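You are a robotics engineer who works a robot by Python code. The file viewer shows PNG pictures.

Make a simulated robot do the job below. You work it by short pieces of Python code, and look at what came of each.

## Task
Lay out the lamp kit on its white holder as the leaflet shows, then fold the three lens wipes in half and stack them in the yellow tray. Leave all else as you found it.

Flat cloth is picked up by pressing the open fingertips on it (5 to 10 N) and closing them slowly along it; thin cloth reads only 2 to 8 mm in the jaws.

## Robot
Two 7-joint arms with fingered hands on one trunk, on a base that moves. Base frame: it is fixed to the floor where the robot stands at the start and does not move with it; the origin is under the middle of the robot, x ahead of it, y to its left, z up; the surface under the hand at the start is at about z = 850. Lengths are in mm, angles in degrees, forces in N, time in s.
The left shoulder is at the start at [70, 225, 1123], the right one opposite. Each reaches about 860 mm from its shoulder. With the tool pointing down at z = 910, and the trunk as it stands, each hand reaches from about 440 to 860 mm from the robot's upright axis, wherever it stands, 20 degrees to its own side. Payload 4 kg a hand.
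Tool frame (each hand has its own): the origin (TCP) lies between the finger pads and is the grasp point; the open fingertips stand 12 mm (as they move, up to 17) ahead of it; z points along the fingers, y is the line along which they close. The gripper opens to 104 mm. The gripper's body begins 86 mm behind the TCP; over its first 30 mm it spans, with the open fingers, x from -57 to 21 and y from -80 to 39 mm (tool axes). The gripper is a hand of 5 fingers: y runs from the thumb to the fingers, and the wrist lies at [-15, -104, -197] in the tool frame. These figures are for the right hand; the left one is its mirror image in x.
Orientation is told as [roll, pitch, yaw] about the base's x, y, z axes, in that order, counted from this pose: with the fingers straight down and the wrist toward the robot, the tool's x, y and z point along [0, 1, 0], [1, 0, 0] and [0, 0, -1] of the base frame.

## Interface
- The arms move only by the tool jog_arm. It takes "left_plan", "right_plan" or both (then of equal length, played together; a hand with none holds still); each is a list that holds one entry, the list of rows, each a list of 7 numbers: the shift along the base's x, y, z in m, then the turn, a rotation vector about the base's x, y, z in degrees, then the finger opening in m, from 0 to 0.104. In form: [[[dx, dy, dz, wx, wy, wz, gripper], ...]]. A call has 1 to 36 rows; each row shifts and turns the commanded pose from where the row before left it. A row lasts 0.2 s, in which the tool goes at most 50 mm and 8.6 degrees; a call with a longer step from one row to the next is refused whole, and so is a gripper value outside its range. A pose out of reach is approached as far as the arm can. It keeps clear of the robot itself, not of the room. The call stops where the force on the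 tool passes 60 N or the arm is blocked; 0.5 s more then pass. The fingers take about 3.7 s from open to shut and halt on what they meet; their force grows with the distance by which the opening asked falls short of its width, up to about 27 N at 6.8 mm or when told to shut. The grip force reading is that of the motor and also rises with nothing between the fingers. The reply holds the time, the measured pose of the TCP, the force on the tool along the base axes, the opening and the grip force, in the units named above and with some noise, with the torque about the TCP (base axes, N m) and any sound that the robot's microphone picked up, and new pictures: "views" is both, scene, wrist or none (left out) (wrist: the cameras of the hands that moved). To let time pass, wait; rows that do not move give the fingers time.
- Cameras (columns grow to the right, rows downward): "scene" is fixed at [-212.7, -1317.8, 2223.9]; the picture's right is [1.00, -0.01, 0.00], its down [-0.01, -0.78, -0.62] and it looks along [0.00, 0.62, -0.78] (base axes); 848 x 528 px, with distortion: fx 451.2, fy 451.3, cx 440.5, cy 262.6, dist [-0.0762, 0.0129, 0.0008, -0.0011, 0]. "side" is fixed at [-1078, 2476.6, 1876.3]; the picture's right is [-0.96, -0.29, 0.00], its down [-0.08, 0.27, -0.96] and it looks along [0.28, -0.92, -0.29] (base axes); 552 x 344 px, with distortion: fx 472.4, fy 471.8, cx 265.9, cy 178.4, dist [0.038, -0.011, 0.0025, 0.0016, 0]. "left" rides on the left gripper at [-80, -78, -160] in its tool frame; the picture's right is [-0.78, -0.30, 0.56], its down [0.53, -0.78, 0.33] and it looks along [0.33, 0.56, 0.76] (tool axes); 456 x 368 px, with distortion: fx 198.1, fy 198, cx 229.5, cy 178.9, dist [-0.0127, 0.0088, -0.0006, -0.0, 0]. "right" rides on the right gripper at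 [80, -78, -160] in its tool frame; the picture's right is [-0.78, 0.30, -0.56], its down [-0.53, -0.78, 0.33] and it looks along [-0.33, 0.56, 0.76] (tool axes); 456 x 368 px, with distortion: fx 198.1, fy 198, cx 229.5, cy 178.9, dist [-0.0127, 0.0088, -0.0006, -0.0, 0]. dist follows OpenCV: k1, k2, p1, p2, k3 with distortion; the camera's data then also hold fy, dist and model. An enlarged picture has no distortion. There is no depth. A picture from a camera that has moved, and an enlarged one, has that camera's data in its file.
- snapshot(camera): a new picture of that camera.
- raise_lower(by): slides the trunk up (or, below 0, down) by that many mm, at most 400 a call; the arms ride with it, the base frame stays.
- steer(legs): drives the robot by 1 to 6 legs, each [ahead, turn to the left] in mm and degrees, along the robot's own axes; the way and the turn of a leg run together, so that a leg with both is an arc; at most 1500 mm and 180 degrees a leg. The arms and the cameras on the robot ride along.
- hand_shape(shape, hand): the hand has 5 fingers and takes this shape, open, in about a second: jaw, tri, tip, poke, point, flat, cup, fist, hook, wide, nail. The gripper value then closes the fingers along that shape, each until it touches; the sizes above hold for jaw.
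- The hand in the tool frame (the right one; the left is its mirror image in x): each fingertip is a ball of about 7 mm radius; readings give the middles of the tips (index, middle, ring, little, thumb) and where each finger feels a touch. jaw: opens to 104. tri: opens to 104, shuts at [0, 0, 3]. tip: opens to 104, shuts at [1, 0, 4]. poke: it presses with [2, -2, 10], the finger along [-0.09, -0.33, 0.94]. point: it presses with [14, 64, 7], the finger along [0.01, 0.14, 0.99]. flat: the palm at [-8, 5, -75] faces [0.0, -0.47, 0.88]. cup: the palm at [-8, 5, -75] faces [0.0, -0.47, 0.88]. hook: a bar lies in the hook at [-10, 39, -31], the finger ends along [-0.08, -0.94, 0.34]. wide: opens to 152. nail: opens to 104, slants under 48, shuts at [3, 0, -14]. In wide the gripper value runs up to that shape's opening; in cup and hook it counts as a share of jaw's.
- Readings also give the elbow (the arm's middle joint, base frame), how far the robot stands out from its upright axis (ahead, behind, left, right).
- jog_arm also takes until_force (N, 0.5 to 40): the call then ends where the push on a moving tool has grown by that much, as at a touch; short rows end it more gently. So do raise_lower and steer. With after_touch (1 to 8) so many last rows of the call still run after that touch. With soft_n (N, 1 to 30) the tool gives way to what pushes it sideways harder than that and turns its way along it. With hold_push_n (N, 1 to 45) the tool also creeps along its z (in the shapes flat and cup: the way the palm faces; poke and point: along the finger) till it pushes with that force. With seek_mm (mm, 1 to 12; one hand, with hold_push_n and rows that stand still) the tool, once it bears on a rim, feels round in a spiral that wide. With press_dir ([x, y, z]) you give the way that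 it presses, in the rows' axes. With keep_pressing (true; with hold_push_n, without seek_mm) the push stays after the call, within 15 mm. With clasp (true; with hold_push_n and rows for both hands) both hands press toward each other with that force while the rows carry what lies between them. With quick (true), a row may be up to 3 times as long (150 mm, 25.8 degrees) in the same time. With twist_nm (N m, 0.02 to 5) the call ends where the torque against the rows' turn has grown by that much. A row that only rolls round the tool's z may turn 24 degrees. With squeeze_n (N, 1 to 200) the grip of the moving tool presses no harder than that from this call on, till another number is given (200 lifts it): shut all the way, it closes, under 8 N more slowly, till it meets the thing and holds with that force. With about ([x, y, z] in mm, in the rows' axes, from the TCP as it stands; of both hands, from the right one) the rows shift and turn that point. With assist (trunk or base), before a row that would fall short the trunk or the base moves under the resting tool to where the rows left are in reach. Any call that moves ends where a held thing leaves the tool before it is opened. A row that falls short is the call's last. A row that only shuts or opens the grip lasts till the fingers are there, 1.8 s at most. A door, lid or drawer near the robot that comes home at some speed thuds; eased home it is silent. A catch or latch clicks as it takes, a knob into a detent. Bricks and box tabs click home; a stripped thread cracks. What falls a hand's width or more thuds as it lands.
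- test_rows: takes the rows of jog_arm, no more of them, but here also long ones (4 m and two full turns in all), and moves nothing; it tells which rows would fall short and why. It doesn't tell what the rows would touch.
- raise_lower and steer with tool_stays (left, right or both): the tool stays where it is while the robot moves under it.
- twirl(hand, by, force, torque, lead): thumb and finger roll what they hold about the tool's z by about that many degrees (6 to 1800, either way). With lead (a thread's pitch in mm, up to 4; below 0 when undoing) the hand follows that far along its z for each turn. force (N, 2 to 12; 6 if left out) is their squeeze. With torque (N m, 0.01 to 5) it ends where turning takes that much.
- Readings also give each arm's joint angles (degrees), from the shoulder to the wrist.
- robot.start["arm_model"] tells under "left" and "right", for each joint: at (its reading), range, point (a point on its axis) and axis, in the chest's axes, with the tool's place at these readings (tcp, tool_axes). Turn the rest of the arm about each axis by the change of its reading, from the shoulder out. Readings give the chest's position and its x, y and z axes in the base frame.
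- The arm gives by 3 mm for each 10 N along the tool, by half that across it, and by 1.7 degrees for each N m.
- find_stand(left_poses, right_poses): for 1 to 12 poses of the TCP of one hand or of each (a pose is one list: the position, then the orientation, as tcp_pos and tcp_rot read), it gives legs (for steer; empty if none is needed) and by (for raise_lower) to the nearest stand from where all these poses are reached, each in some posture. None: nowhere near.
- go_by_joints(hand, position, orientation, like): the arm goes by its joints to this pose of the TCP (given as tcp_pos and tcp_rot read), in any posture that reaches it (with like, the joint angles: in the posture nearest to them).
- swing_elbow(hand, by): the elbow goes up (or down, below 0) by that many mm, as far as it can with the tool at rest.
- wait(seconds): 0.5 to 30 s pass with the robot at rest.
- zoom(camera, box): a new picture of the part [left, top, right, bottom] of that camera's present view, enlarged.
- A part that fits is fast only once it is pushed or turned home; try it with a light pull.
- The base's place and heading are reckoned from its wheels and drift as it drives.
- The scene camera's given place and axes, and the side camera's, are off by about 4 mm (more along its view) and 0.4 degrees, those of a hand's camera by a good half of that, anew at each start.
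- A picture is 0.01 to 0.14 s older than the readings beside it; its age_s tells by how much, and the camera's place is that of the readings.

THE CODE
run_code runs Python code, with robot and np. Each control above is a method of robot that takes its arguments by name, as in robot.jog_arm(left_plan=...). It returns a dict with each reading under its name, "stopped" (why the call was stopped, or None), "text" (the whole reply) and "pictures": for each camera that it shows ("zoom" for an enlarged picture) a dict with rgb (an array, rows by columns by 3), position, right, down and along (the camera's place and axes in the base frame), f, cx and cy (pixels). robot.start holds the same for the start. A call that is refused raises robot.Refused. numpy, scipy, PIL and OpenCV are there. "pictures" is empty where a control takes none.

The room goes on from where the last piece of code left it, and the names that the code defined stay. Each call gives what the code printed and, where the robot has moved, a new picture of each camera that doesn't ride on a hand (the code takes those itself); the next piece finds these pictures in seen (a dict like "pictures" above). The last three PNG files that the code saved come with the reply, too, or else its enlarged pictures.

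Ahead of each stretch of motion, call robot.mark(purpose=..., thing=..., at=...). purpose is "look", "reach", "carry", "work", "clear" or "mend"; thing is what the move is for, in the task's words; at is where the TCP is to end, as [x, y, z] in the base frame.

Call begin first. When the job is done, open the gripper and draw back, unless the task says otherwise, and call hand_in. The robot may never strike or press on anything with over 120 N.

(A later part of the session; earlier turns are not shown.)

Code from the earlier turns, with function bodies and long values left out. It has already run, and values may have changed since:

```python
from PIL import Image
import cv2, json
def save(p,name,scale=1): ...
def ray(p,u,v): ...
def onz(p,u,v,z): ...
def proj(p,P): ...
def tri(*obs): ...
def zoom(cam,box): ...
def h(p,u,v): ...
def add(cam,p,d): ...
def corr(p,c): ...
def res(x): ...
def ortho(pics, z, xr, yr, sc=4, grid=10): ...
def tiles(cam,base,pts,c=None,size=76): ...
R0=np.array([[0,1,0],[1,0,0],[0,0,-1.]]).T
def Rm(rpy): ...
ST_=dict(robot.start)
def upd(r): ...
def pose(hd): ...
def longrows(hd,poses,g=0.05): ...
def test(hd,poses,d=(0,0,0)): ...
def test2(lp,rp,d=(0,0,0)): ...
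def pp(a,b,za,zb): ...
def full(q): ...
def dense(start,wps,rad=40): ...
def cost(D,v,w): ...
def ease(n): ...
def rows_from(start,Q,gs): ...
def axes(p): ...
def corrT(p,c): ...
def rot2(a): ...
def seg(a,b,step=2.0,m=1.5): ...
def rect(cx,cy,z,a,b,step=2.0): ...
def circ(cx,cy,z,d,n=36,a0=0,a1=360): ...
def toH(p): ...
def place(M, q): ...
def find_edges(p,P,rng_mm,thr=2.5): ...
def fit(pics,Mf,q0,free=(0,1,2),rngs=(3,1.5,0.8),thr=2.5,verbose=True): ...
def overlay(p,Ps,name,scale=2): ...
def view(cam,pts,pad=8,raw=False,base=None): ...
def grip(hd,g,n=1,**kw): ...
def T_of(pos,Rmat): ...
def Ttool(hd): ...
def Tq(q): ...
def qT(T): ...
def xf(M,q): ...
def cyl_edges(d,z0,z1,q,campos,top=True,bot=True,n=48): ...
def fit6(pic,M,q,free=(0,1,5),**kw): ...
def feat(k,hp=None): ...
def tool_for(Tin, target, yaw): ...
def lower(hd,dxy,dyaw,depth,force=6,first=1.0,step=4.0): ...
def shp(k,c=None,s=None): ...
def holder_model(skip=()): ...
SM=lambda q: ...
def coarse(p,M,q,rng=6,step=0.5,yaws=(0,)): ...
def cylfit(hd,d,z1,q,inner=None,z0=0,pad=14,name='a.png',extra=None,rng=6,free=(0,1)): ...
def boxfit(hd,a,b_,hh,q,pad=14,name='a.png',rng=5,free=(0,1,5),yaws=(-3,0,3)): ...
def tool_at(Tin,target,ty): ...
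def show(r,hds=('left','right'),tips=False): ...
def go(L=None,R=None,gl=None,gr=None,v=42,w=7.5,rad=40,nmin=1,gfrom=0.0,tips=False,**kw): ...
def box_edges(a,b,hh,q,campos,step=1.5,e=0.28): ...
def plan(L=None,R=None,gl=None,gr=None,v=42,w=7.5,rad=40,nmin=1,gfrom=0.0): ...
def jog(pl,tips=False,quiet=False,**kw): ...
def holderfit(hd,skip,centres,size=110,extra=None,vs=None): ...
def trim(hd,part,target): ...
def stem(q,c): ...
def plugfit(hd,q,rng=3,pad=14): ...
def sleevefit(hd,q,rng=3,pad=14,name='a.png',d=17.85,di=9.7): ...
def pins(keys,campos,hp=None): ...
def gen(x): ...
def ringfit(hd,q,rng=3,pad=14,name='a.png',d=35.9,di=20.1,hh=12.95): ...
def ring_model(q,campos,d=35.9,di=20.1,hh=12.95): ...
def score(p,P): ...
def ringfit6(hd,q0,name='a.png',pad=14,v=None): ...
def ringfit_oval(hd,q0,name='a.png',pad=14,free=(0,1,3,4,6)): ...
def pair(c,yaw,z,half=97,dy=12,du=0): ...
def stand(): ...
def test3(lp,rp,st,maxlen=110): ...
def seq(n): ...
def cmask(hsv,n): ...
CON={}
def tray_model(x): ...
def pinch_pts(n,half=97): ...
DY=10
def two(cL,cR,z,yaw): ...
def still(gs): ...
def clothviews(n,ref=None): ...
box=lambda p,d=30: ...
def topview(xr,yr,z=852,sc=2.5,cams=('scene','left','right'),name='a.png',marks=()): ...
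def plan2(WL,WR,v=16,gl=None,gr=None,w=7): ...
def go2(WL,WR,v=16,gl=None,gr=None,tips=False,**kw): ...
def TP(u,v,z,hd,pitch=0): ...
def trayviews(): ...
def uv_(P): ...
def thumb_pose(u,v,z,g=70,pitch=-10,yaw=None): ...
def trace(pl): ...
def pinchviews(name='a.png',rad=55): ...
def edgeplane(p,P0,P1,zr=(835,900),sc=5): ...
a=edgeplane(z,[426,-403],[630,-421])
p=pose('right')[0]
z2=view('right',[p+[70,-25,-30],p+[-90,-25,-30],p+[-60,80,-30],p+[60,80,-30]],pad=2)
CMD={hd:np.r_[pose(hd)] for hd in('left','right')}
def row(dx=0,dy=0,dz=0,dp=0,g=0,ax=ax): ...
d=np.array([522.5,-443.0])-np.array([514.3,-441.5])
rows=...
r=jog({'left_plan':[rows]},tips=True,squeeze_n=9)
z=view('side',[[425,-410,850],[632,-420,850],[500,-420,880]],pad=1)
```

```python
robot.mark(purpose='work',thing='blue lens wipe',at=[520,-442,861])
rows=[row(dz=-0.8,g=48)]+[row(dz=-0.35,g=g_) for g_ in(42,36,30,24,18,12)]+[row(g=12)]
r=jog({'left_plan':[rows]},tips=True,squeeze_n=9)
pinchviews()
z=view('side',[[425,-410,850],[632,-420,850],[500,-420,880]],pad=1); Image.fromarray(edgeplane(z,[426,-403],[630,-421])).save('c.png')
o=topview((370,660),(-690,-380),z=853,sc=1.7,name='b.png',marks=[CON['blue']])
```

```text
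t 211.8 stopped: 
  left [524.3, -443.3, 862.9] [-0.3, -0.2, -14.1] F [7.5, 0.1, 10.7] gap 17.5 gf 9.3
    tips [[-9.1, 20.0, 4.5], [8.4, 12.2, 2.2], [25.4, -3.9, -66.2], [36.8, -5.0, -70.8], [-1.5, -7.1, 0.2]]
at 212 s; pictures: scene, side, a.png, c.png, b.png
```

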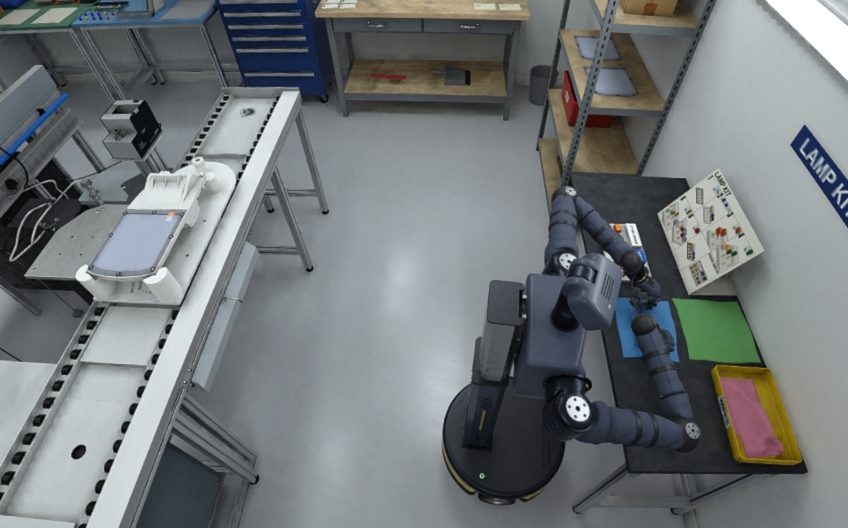

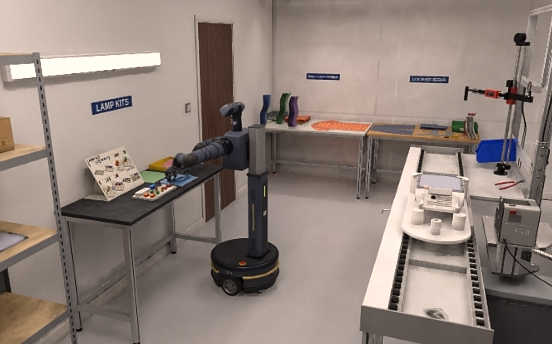

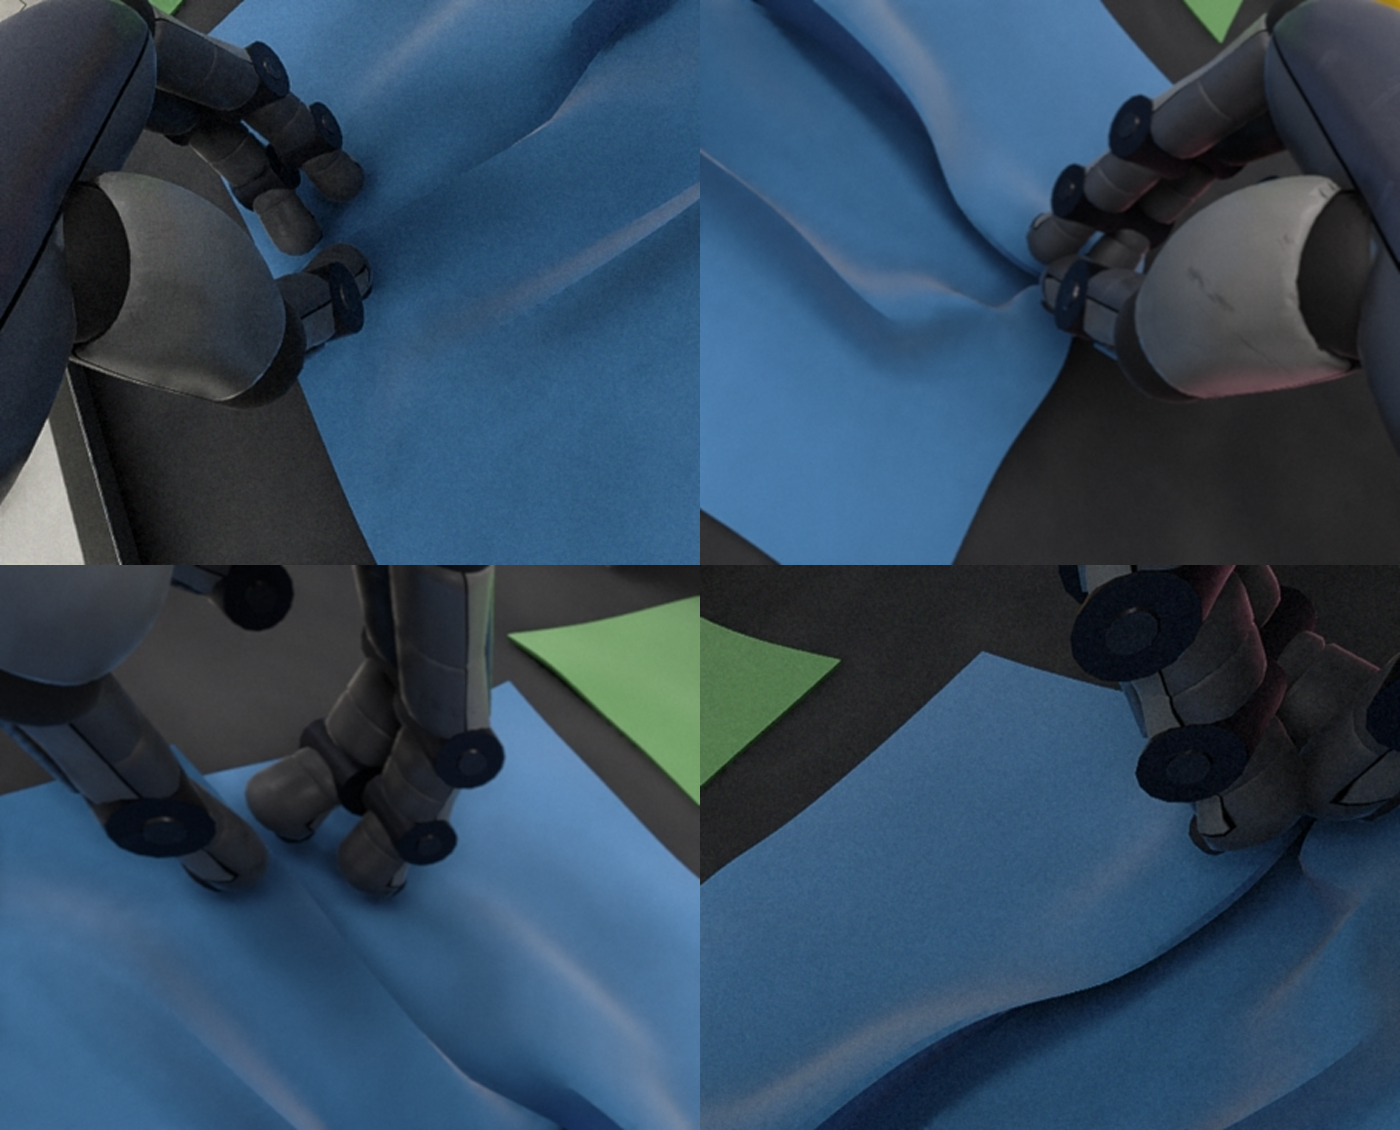

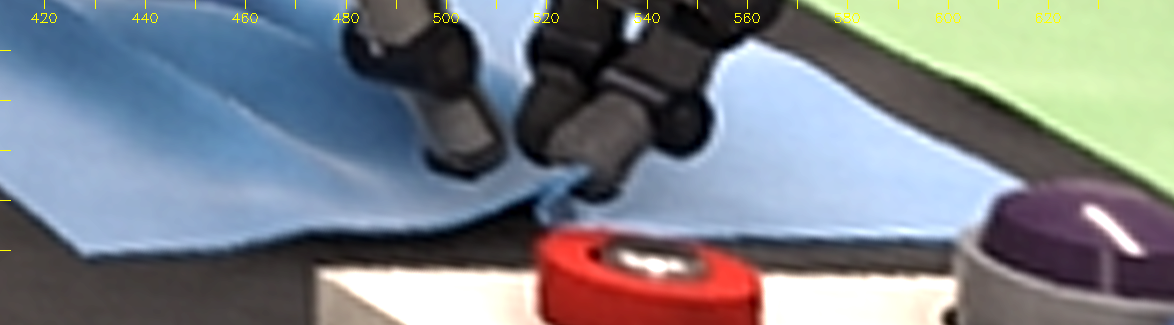

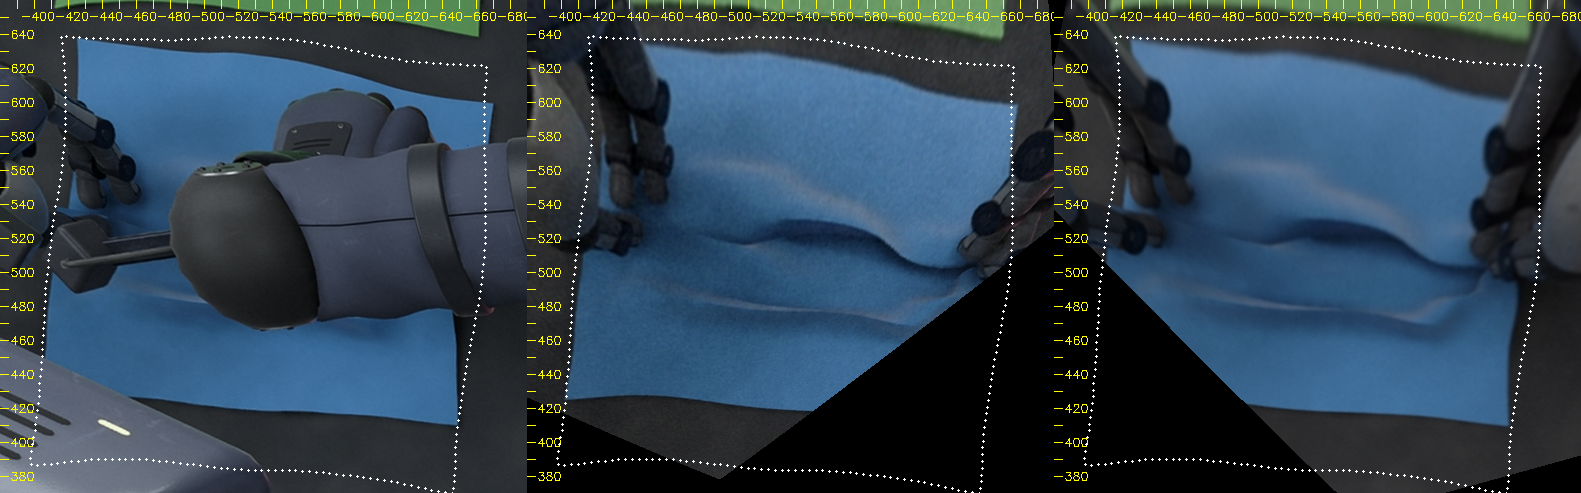

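```python
CMD={hd:np.r_[pose(hd)] for hd in('left','right')}
def trypath(L,R,v=42,rad=30):
    pl=plan(L,R,v=v,rad=rad); t=robot.test_rows(**pl)['text']
    print(len(pl['left_plan'][0]),t[:900]); return pl
yb=-3.9
eL,eR=np.array([459,-432.]),np.array([444,-626.])
for pit in(0,-20):
    L=[[*eL,875,0,0,yb-DY],[eL[0]+25,eL[1]-10,960,0,pit/2,yb-DY],[eL[0]+90,eL[1]-60,1080,0,pit,yb-DY],TP(-130,130,1118,'left',pit),TP(-70,95,1115,'left',pit),TP(40,95,985,'left',pit),TP(-52,95,882,'left',0)]
    R=[[*eR,875,0,0,yb+DY],[eR[0]+25,eR[1]-10,960,0,pit/2,yb+DY],[eR[0]+90,eR[1]-60,1080,0,pit,yb+DY],TP(-130,-62,1118,'right',pit),TP(-70,-97,1115,'right',pit),TP(40,-97,985,'right',pit),TP(-52,-97,882,'right',0)]
    pl=trypath(L,R,v=45)
print(ST_.get('chest_position'),[k for k in ST_ if 'chest' in k or 'trunk' in k])
```

```text
22 left hand would fall short: row 3 (row 3: joint 4 at its end (1 is at the shoulder); short by 35.0 mm and 0.0 degrees; another posture of the arm reaches the last pose; with assist the robot looks for a place from which the rows are in reach)
left fingertips at the last pose, as now bent (base frame): [[749.0, -770.0, 871.0], [746.0, -751.0, 874.0], [737.0, -731.0, 942.0], [739.0, -720.0, 946.0], [725.0, -755.0, 876.0]]
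right fingertips at the last pose, as now bent (base frame): [[719.0, -939.0, 879.0], [721.0, -956.0, 880.0], [713.0, -973.0, 943.0], [713.0, -985.0, 950.0], [711.0, -948.0, 881.0]]
22 left hand would fall short: row 3, 4 (row 3: joint 4 at its end (1 is at the shoulder); short by 37.0 mm and 4.0 degrees; another posture of the arm reaches the last pose; with assist the robot looks for a place from which the rows are in reach)
left fingertips at the last pose, as now bent (base frame): [[749.0, -770.0, 871.0], [746.0, -751.0, 874.0], [737.0, -731.0, 942.0], [739.0, -720.0, 946.0], [725.0, -755.0, 876.0]]
right fingertips at the last pose, as now bent (base frame): [[719.0, -939.0, 879.0], [721.0, -956.0, 880.0], [713.0, -973.0, 943.0], [713.0, -985.0, 950.0], [711.0, -948.0, 881.0]]
None ['trunk travel left (down, up)', 'chest position', 'chest axes']
at 212 s; pictures: scene, side
```

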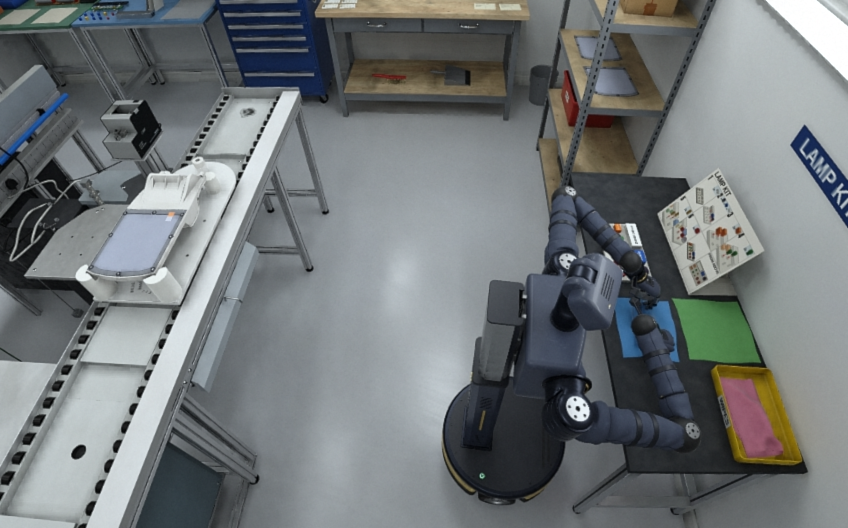

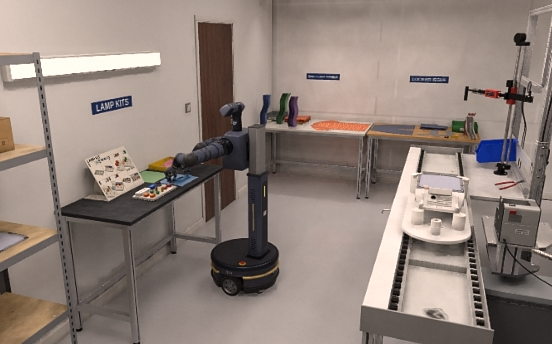

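```python
CMD={hd:np.r_[pose(hd)] for hd in('left','right')}
CMD['left'][:3]=[520.5,-442.5,857.1]; CMD['left'][3:]=[-0.1,0.45,-14.25]
eL,eR=np.array([611.2,-447.]),np.array([577.5,-642.5]); yL,yR=-17,1
L=[[521,-442.5,882,0,0.5,-14.5],[eL[0]-5,eL[1],884,0,0.8,yL],[*eL,868,0,0.8,yL]]
R=[[499,-631,892,0,-0.5,6],[eR[0]-5,eR[1],888,0,0.8,yR],[*eR,868,0,0.8,yR]]
# the rest of the way, tested only
Lx=L+[[eL[0]-20,eL[1]-10,980,0,0,yL],[600,-520,1085,0,-8,yL],TP(-130,130,1100,'left',-12),TP(48,97,1098,'left',-15),TP(-60,97,965,'left',-8),TP(10,97,885,'left',-10)]
Rx=R+[[eR[0]-20,eR[1]-10,980,0,0,yR],[572,-713,1085,0,-8,yR],TP(-130,-65,1100,'right',-12),TP(48,-98,1098,'right',-15),TP(-60,-98,965,'right',-8),TP(10,-98,885,'right',-10)]
pl=trypath(Lx,Rx,v=45)
```

```text
24 every row is in reach
left fingertips at the last pose, as now bent (base frame): [[815.0, -775.0, 883.0], [812.0, -755.0, 885.0], [791.0, -733.0, 950.0], [792.0, -721.0, 953.0], [791.0, -760.0, 884.0]]
right fingertips at the last pose, as now bent (base frame): [[781.0, -946.0, 882.0], [783.0, -963.0, 883.0], [764.0, -981.0, 944.0], [763.0, -993.0, 951.0], [773.0, -955.0, 883.0]]
at 212 s; pictures: scene, side
```

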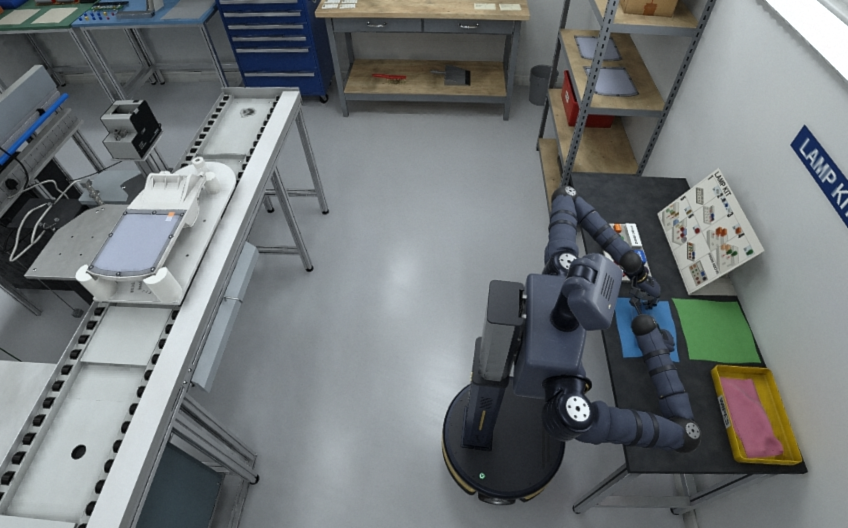

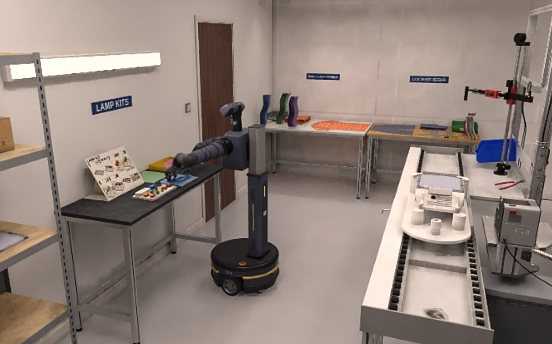

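```python
robot.mark(purpose='mend',thing='blue lens wipe',at=[611,-447,862])
r=go(L,R,gl=40,gr=40,v=22,rad=14,tips=True)
pinchviews(rad=45)
o=topview((370,700),(-700,-380),z=852,sc=1.6,name='b.png')
for hd in('left','right'):
    p,e=pose(hd); T=np.array(ST_[hd+'_fingertips'])[[0,1,4]]
    print(hd,np.round(p+(Rm(e)@R0@T.T).T,1))
```

```text
t 213.9 stopped: 
  left [610.7, -446.3, 867.4] [-0.1, 1.5, -16.8] F [-0.8, 1.6, -0.3] gap 39.9 gf 0.1
    tips [[-9.2, 26.4, 4.2], [9.6, 26.5, 4.2], [25.1, -7.4, -55.0], [37.0, -8.4, -62.7], [0.7, -28.3, 3.4]]
  right [577.8, -642.1, 867.8] [-0.3, 0.6, 1.0] F [-0.7, 1.4, 2.2] gap 39.5 gf 0.0
    tips [[8.7, 27.2, 4.9], [-8.7, 27.1, 3.9], [-24.8, -6.7, -54.7], [-36.0, -8.5, -61.3], [0.0, -28.3, 4.0]]
    elbows [302.0, -185.0, 1107.0] [424.0, -963.0, 1044.0]
left [[ 633.2 -462.7  862.5]
 [ 638.7 -444.7  862.5]
 [ 583.7 -437.4  864.7]]
right [[ 604.8 -633.   862.6]
 [ 605.  -650.3  863.7]
 [ 549.5 -642.6  864.1]]
at 214 s; pictures: scene, side, a.png, b.png
```

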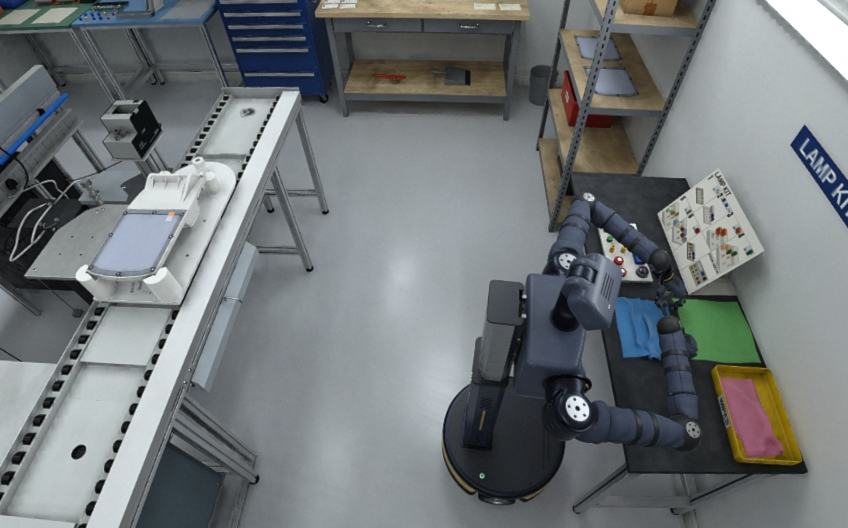

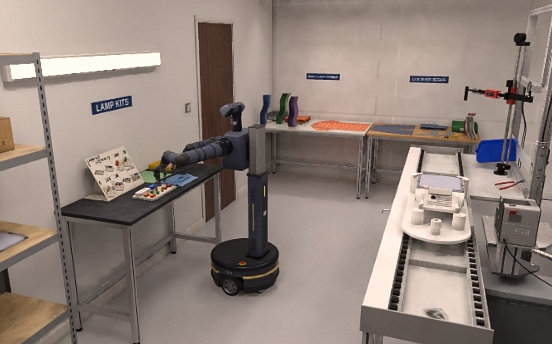

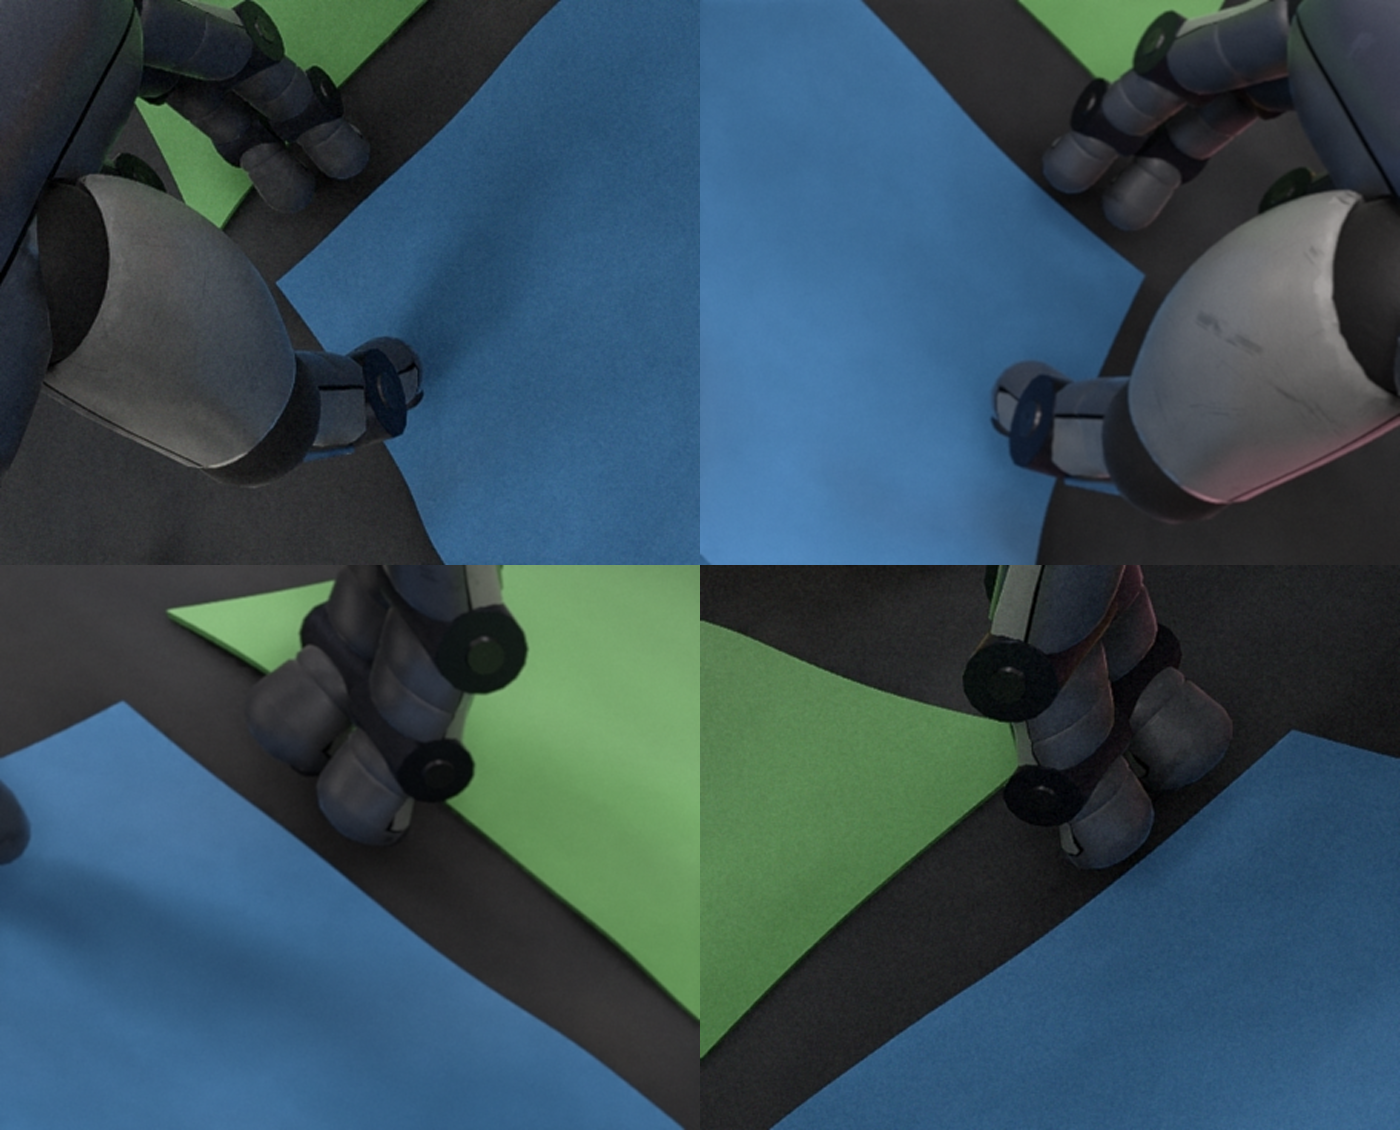

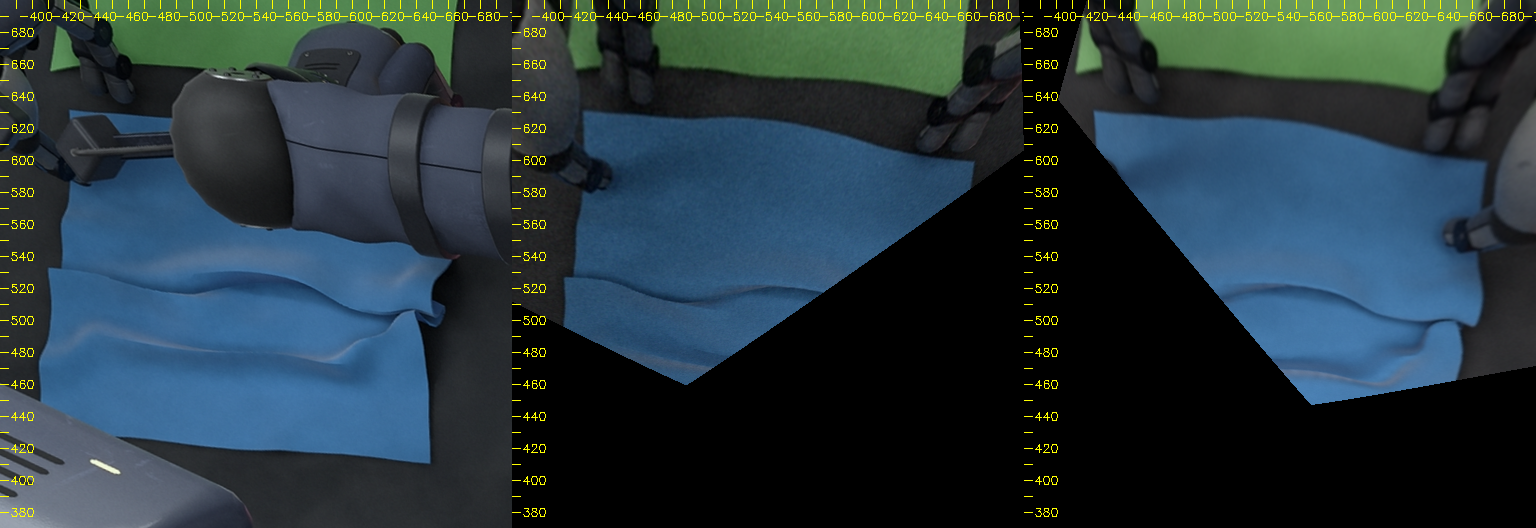

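```python
robot.mark(purpose='work',thing='blue lens wipe',at=[607,-446,861])
pl={}
for hd,dx,zc in(('left',-4,859.6),('right',0,860.0)):
    dz=zc-CMD[hd][2]
    pl[hd+'_plan']=[[row(dx*.7,0,dz*.4,0,40),row(dx*.3,0,dz*.4,0,40),row(0,0,dz*.2,0,40),row(g=40)]+[row(dz=-0.25,g=g_) for g_ in(35,30,25,20,15)]+[row(g=15)]]
r=jog(pl,tips=True,squeeze_n=10)
pinchviews(rad=45)
o=topview((370,700),(-700,-380),z=852,sc=1.6,name='b.png')
z=view('side',[[560,-410,850],[660,-420,850],[600,-640,880]],pad=1); save(z,'c.png',2.2)
```

```text
t 216.6 stopped: 
  left [607.3, -447.2, 861.0] [-0.2, 1.2, -16.7] F [2.5, 0.9, 4.0] gap 13.0 gf 4.8
    tips [[-7.6, 11.3, 2.8], [9.5, 10.1, 1.2], [24.5, -5.3, -64.6], [36.8, -5.2, -69.6], [-1.2, -2.9, -0.8]]
    touch [[-6.1, 10.1, 11.3], None, None, None, None]
  right [577.6, -641.4, 861.0] [-0.3, 0.4, 1.0] F [2.0, -1.3, 5.4] gap 13.1 gf 3.5
    tips [[7.6, 11.6, 3.5], [-8.7, 10.9, 3.0], [-24.5, -3.6, -65.3], [-37.3, -5.5, -69.5], [0.7, -6.9, 1.4]]
    touch [[7.7, 11.7, 10.6], None, None, None, None]
at 217 s; pictures: scene, side, a.png, b.png, c.png
```

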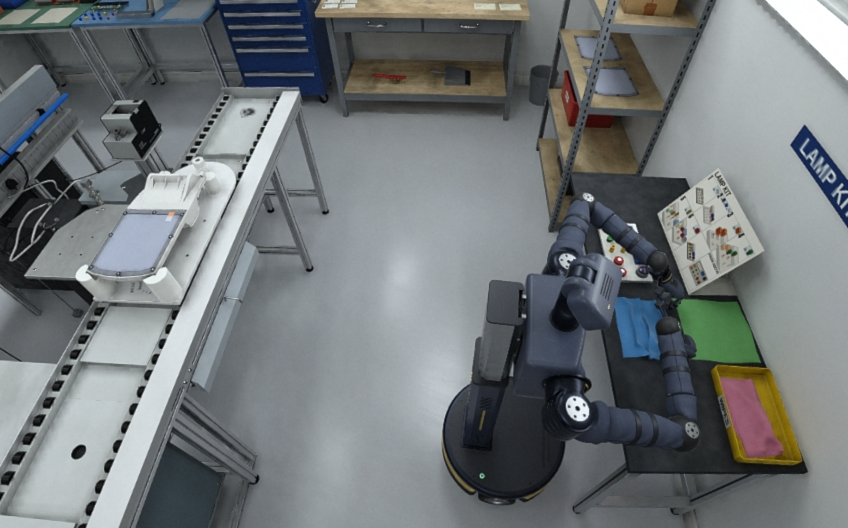

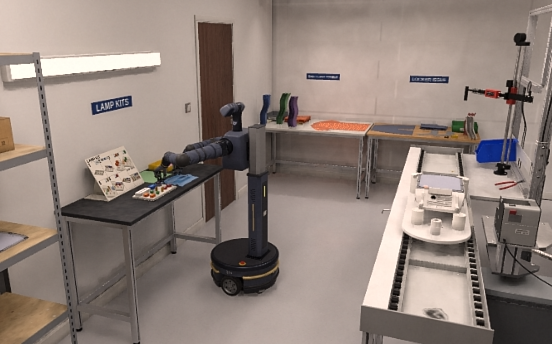

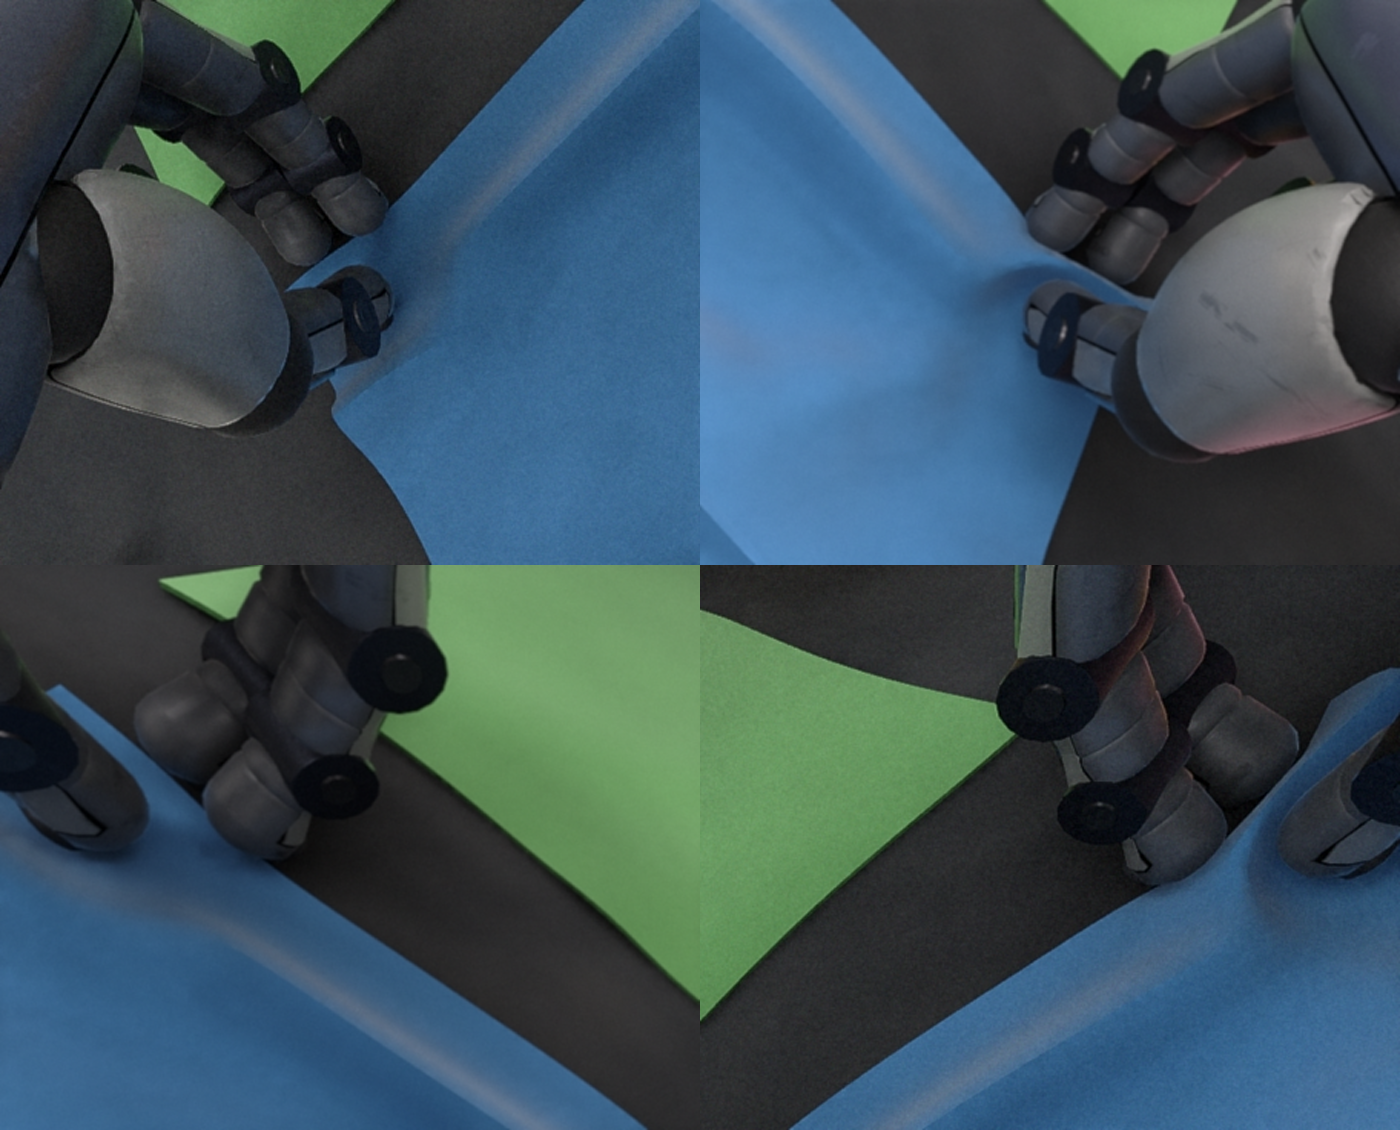

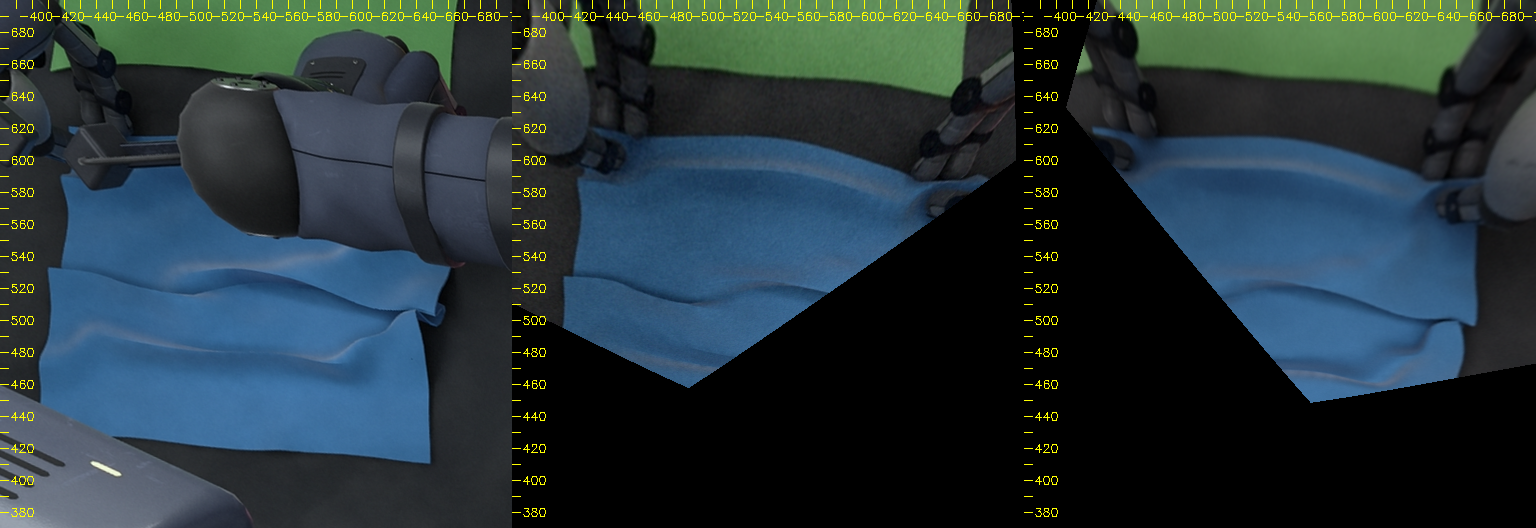

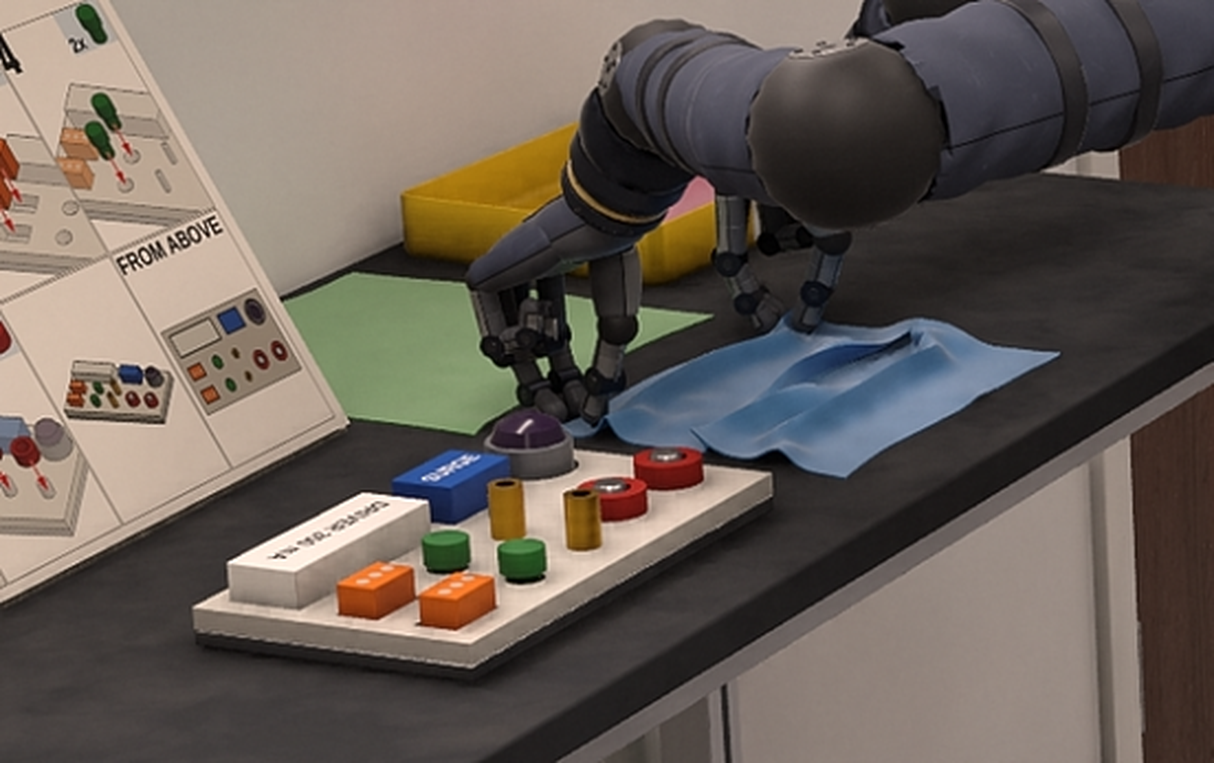

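```python
robot.mark(purpose='mend',thing='blue lens wipe',at=[589,-441,862])
fL=rot2(-17)@[1,0]; fR=rot2(1)@[1,0]; aL=rot2(-17)@[0,1]; aR=rot2(1)@[0,1]
def rw(hd,f=0,dz=0,dp=0,g=0):
    F,A=(fL,aL) if hd=='left' else (fR,aR)
    return row(F[0]*f,F[1]*f,dz,dp,g,A)
Lr=[rw('left',0,8,0,15),rw('left',0,7,.3,40),rw('left',0,1,.3,40),rw('left',-1,0,0,40),rw('left',-1,-2,0,40),rw('left',-1,-7,0,40),rw('left',0,-4.3,0,40),rw('left',-5,0,0,40),rw('left',-7,0,0,40),rw('left',-3,0,0,40)]
Rr=[rw('right',0,1,0,15),rw('right',-2,1,.4,40),rw('right',-4,.3,.4,40),rw('right',-4,0,.4,40),rw('right',-4,0,.2,40),rw('right',-2,0,0,40)]+[rw('right',g=40)]*4
r=jog({'left_plan':[Lr],'right_plan':[Rr]},tips=True,squeeze_n=10)
def tipsw():
    for hd in('left','right'):
        p,e=pose(hd); T=np.array(ST_[hd+'_fingertips'])[[0,1,4]]
        print(hd,np.round(p+(Rm(e)@R0@T.T).T,1).tolist())
tipsw(); pinchviews(rad=45)
o=topview((370,700),(-700,-380),z=852,sc=1.6,name='b.png')
z=view('side',[[560,-410,850],[660,-420,850],[600,-640,880]],pad=1); save(z,'c.png',2.2)
```

```text
t 219.8 stopped: 
  left [590.1, -441.2, 863.2] [0.1, 1.9, -16.7] F [1.5, 1.2, 3.6] gap 40.1 gf 0.0
    tips [[-8.8, 30.0, 4.2], [9.5, 26.2, 4.8], [25.2, -7.2, -55.2], [36.3, -8.9, -62.2], [0.0, -29.5, 2.8]]
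    touch [[-12.7, 30.4, 12.0], None, None, None, None]
  right [562.0, -641.8, 862.7] [-0.1, 1.7, 1.1] F [2.6, -0.6, 3.6] gap 40.4 gf 0.0
    tips [[9.1, 26.5, 3.5], [-8.5, 27.4, 3.1], [-24.8, -6.5, -55.8], [-36.4, -9.8, -62.1], [0.1, -28.1, 2.9]]
    touch [[11.7, 28.1, 12.3], None, None, None, None]
left [[616.2, -458.2, 858.0], [617.8, -439.6, 857.6], [561.8, -432.7, 861.4]]
right [[588.2, -632.2, 858.4], [589.5, -649.8, 858.8], [533.8, -642.2, 860.6]]
at 220 s; pictures: scene, side, a.png, b.png, c.png
```

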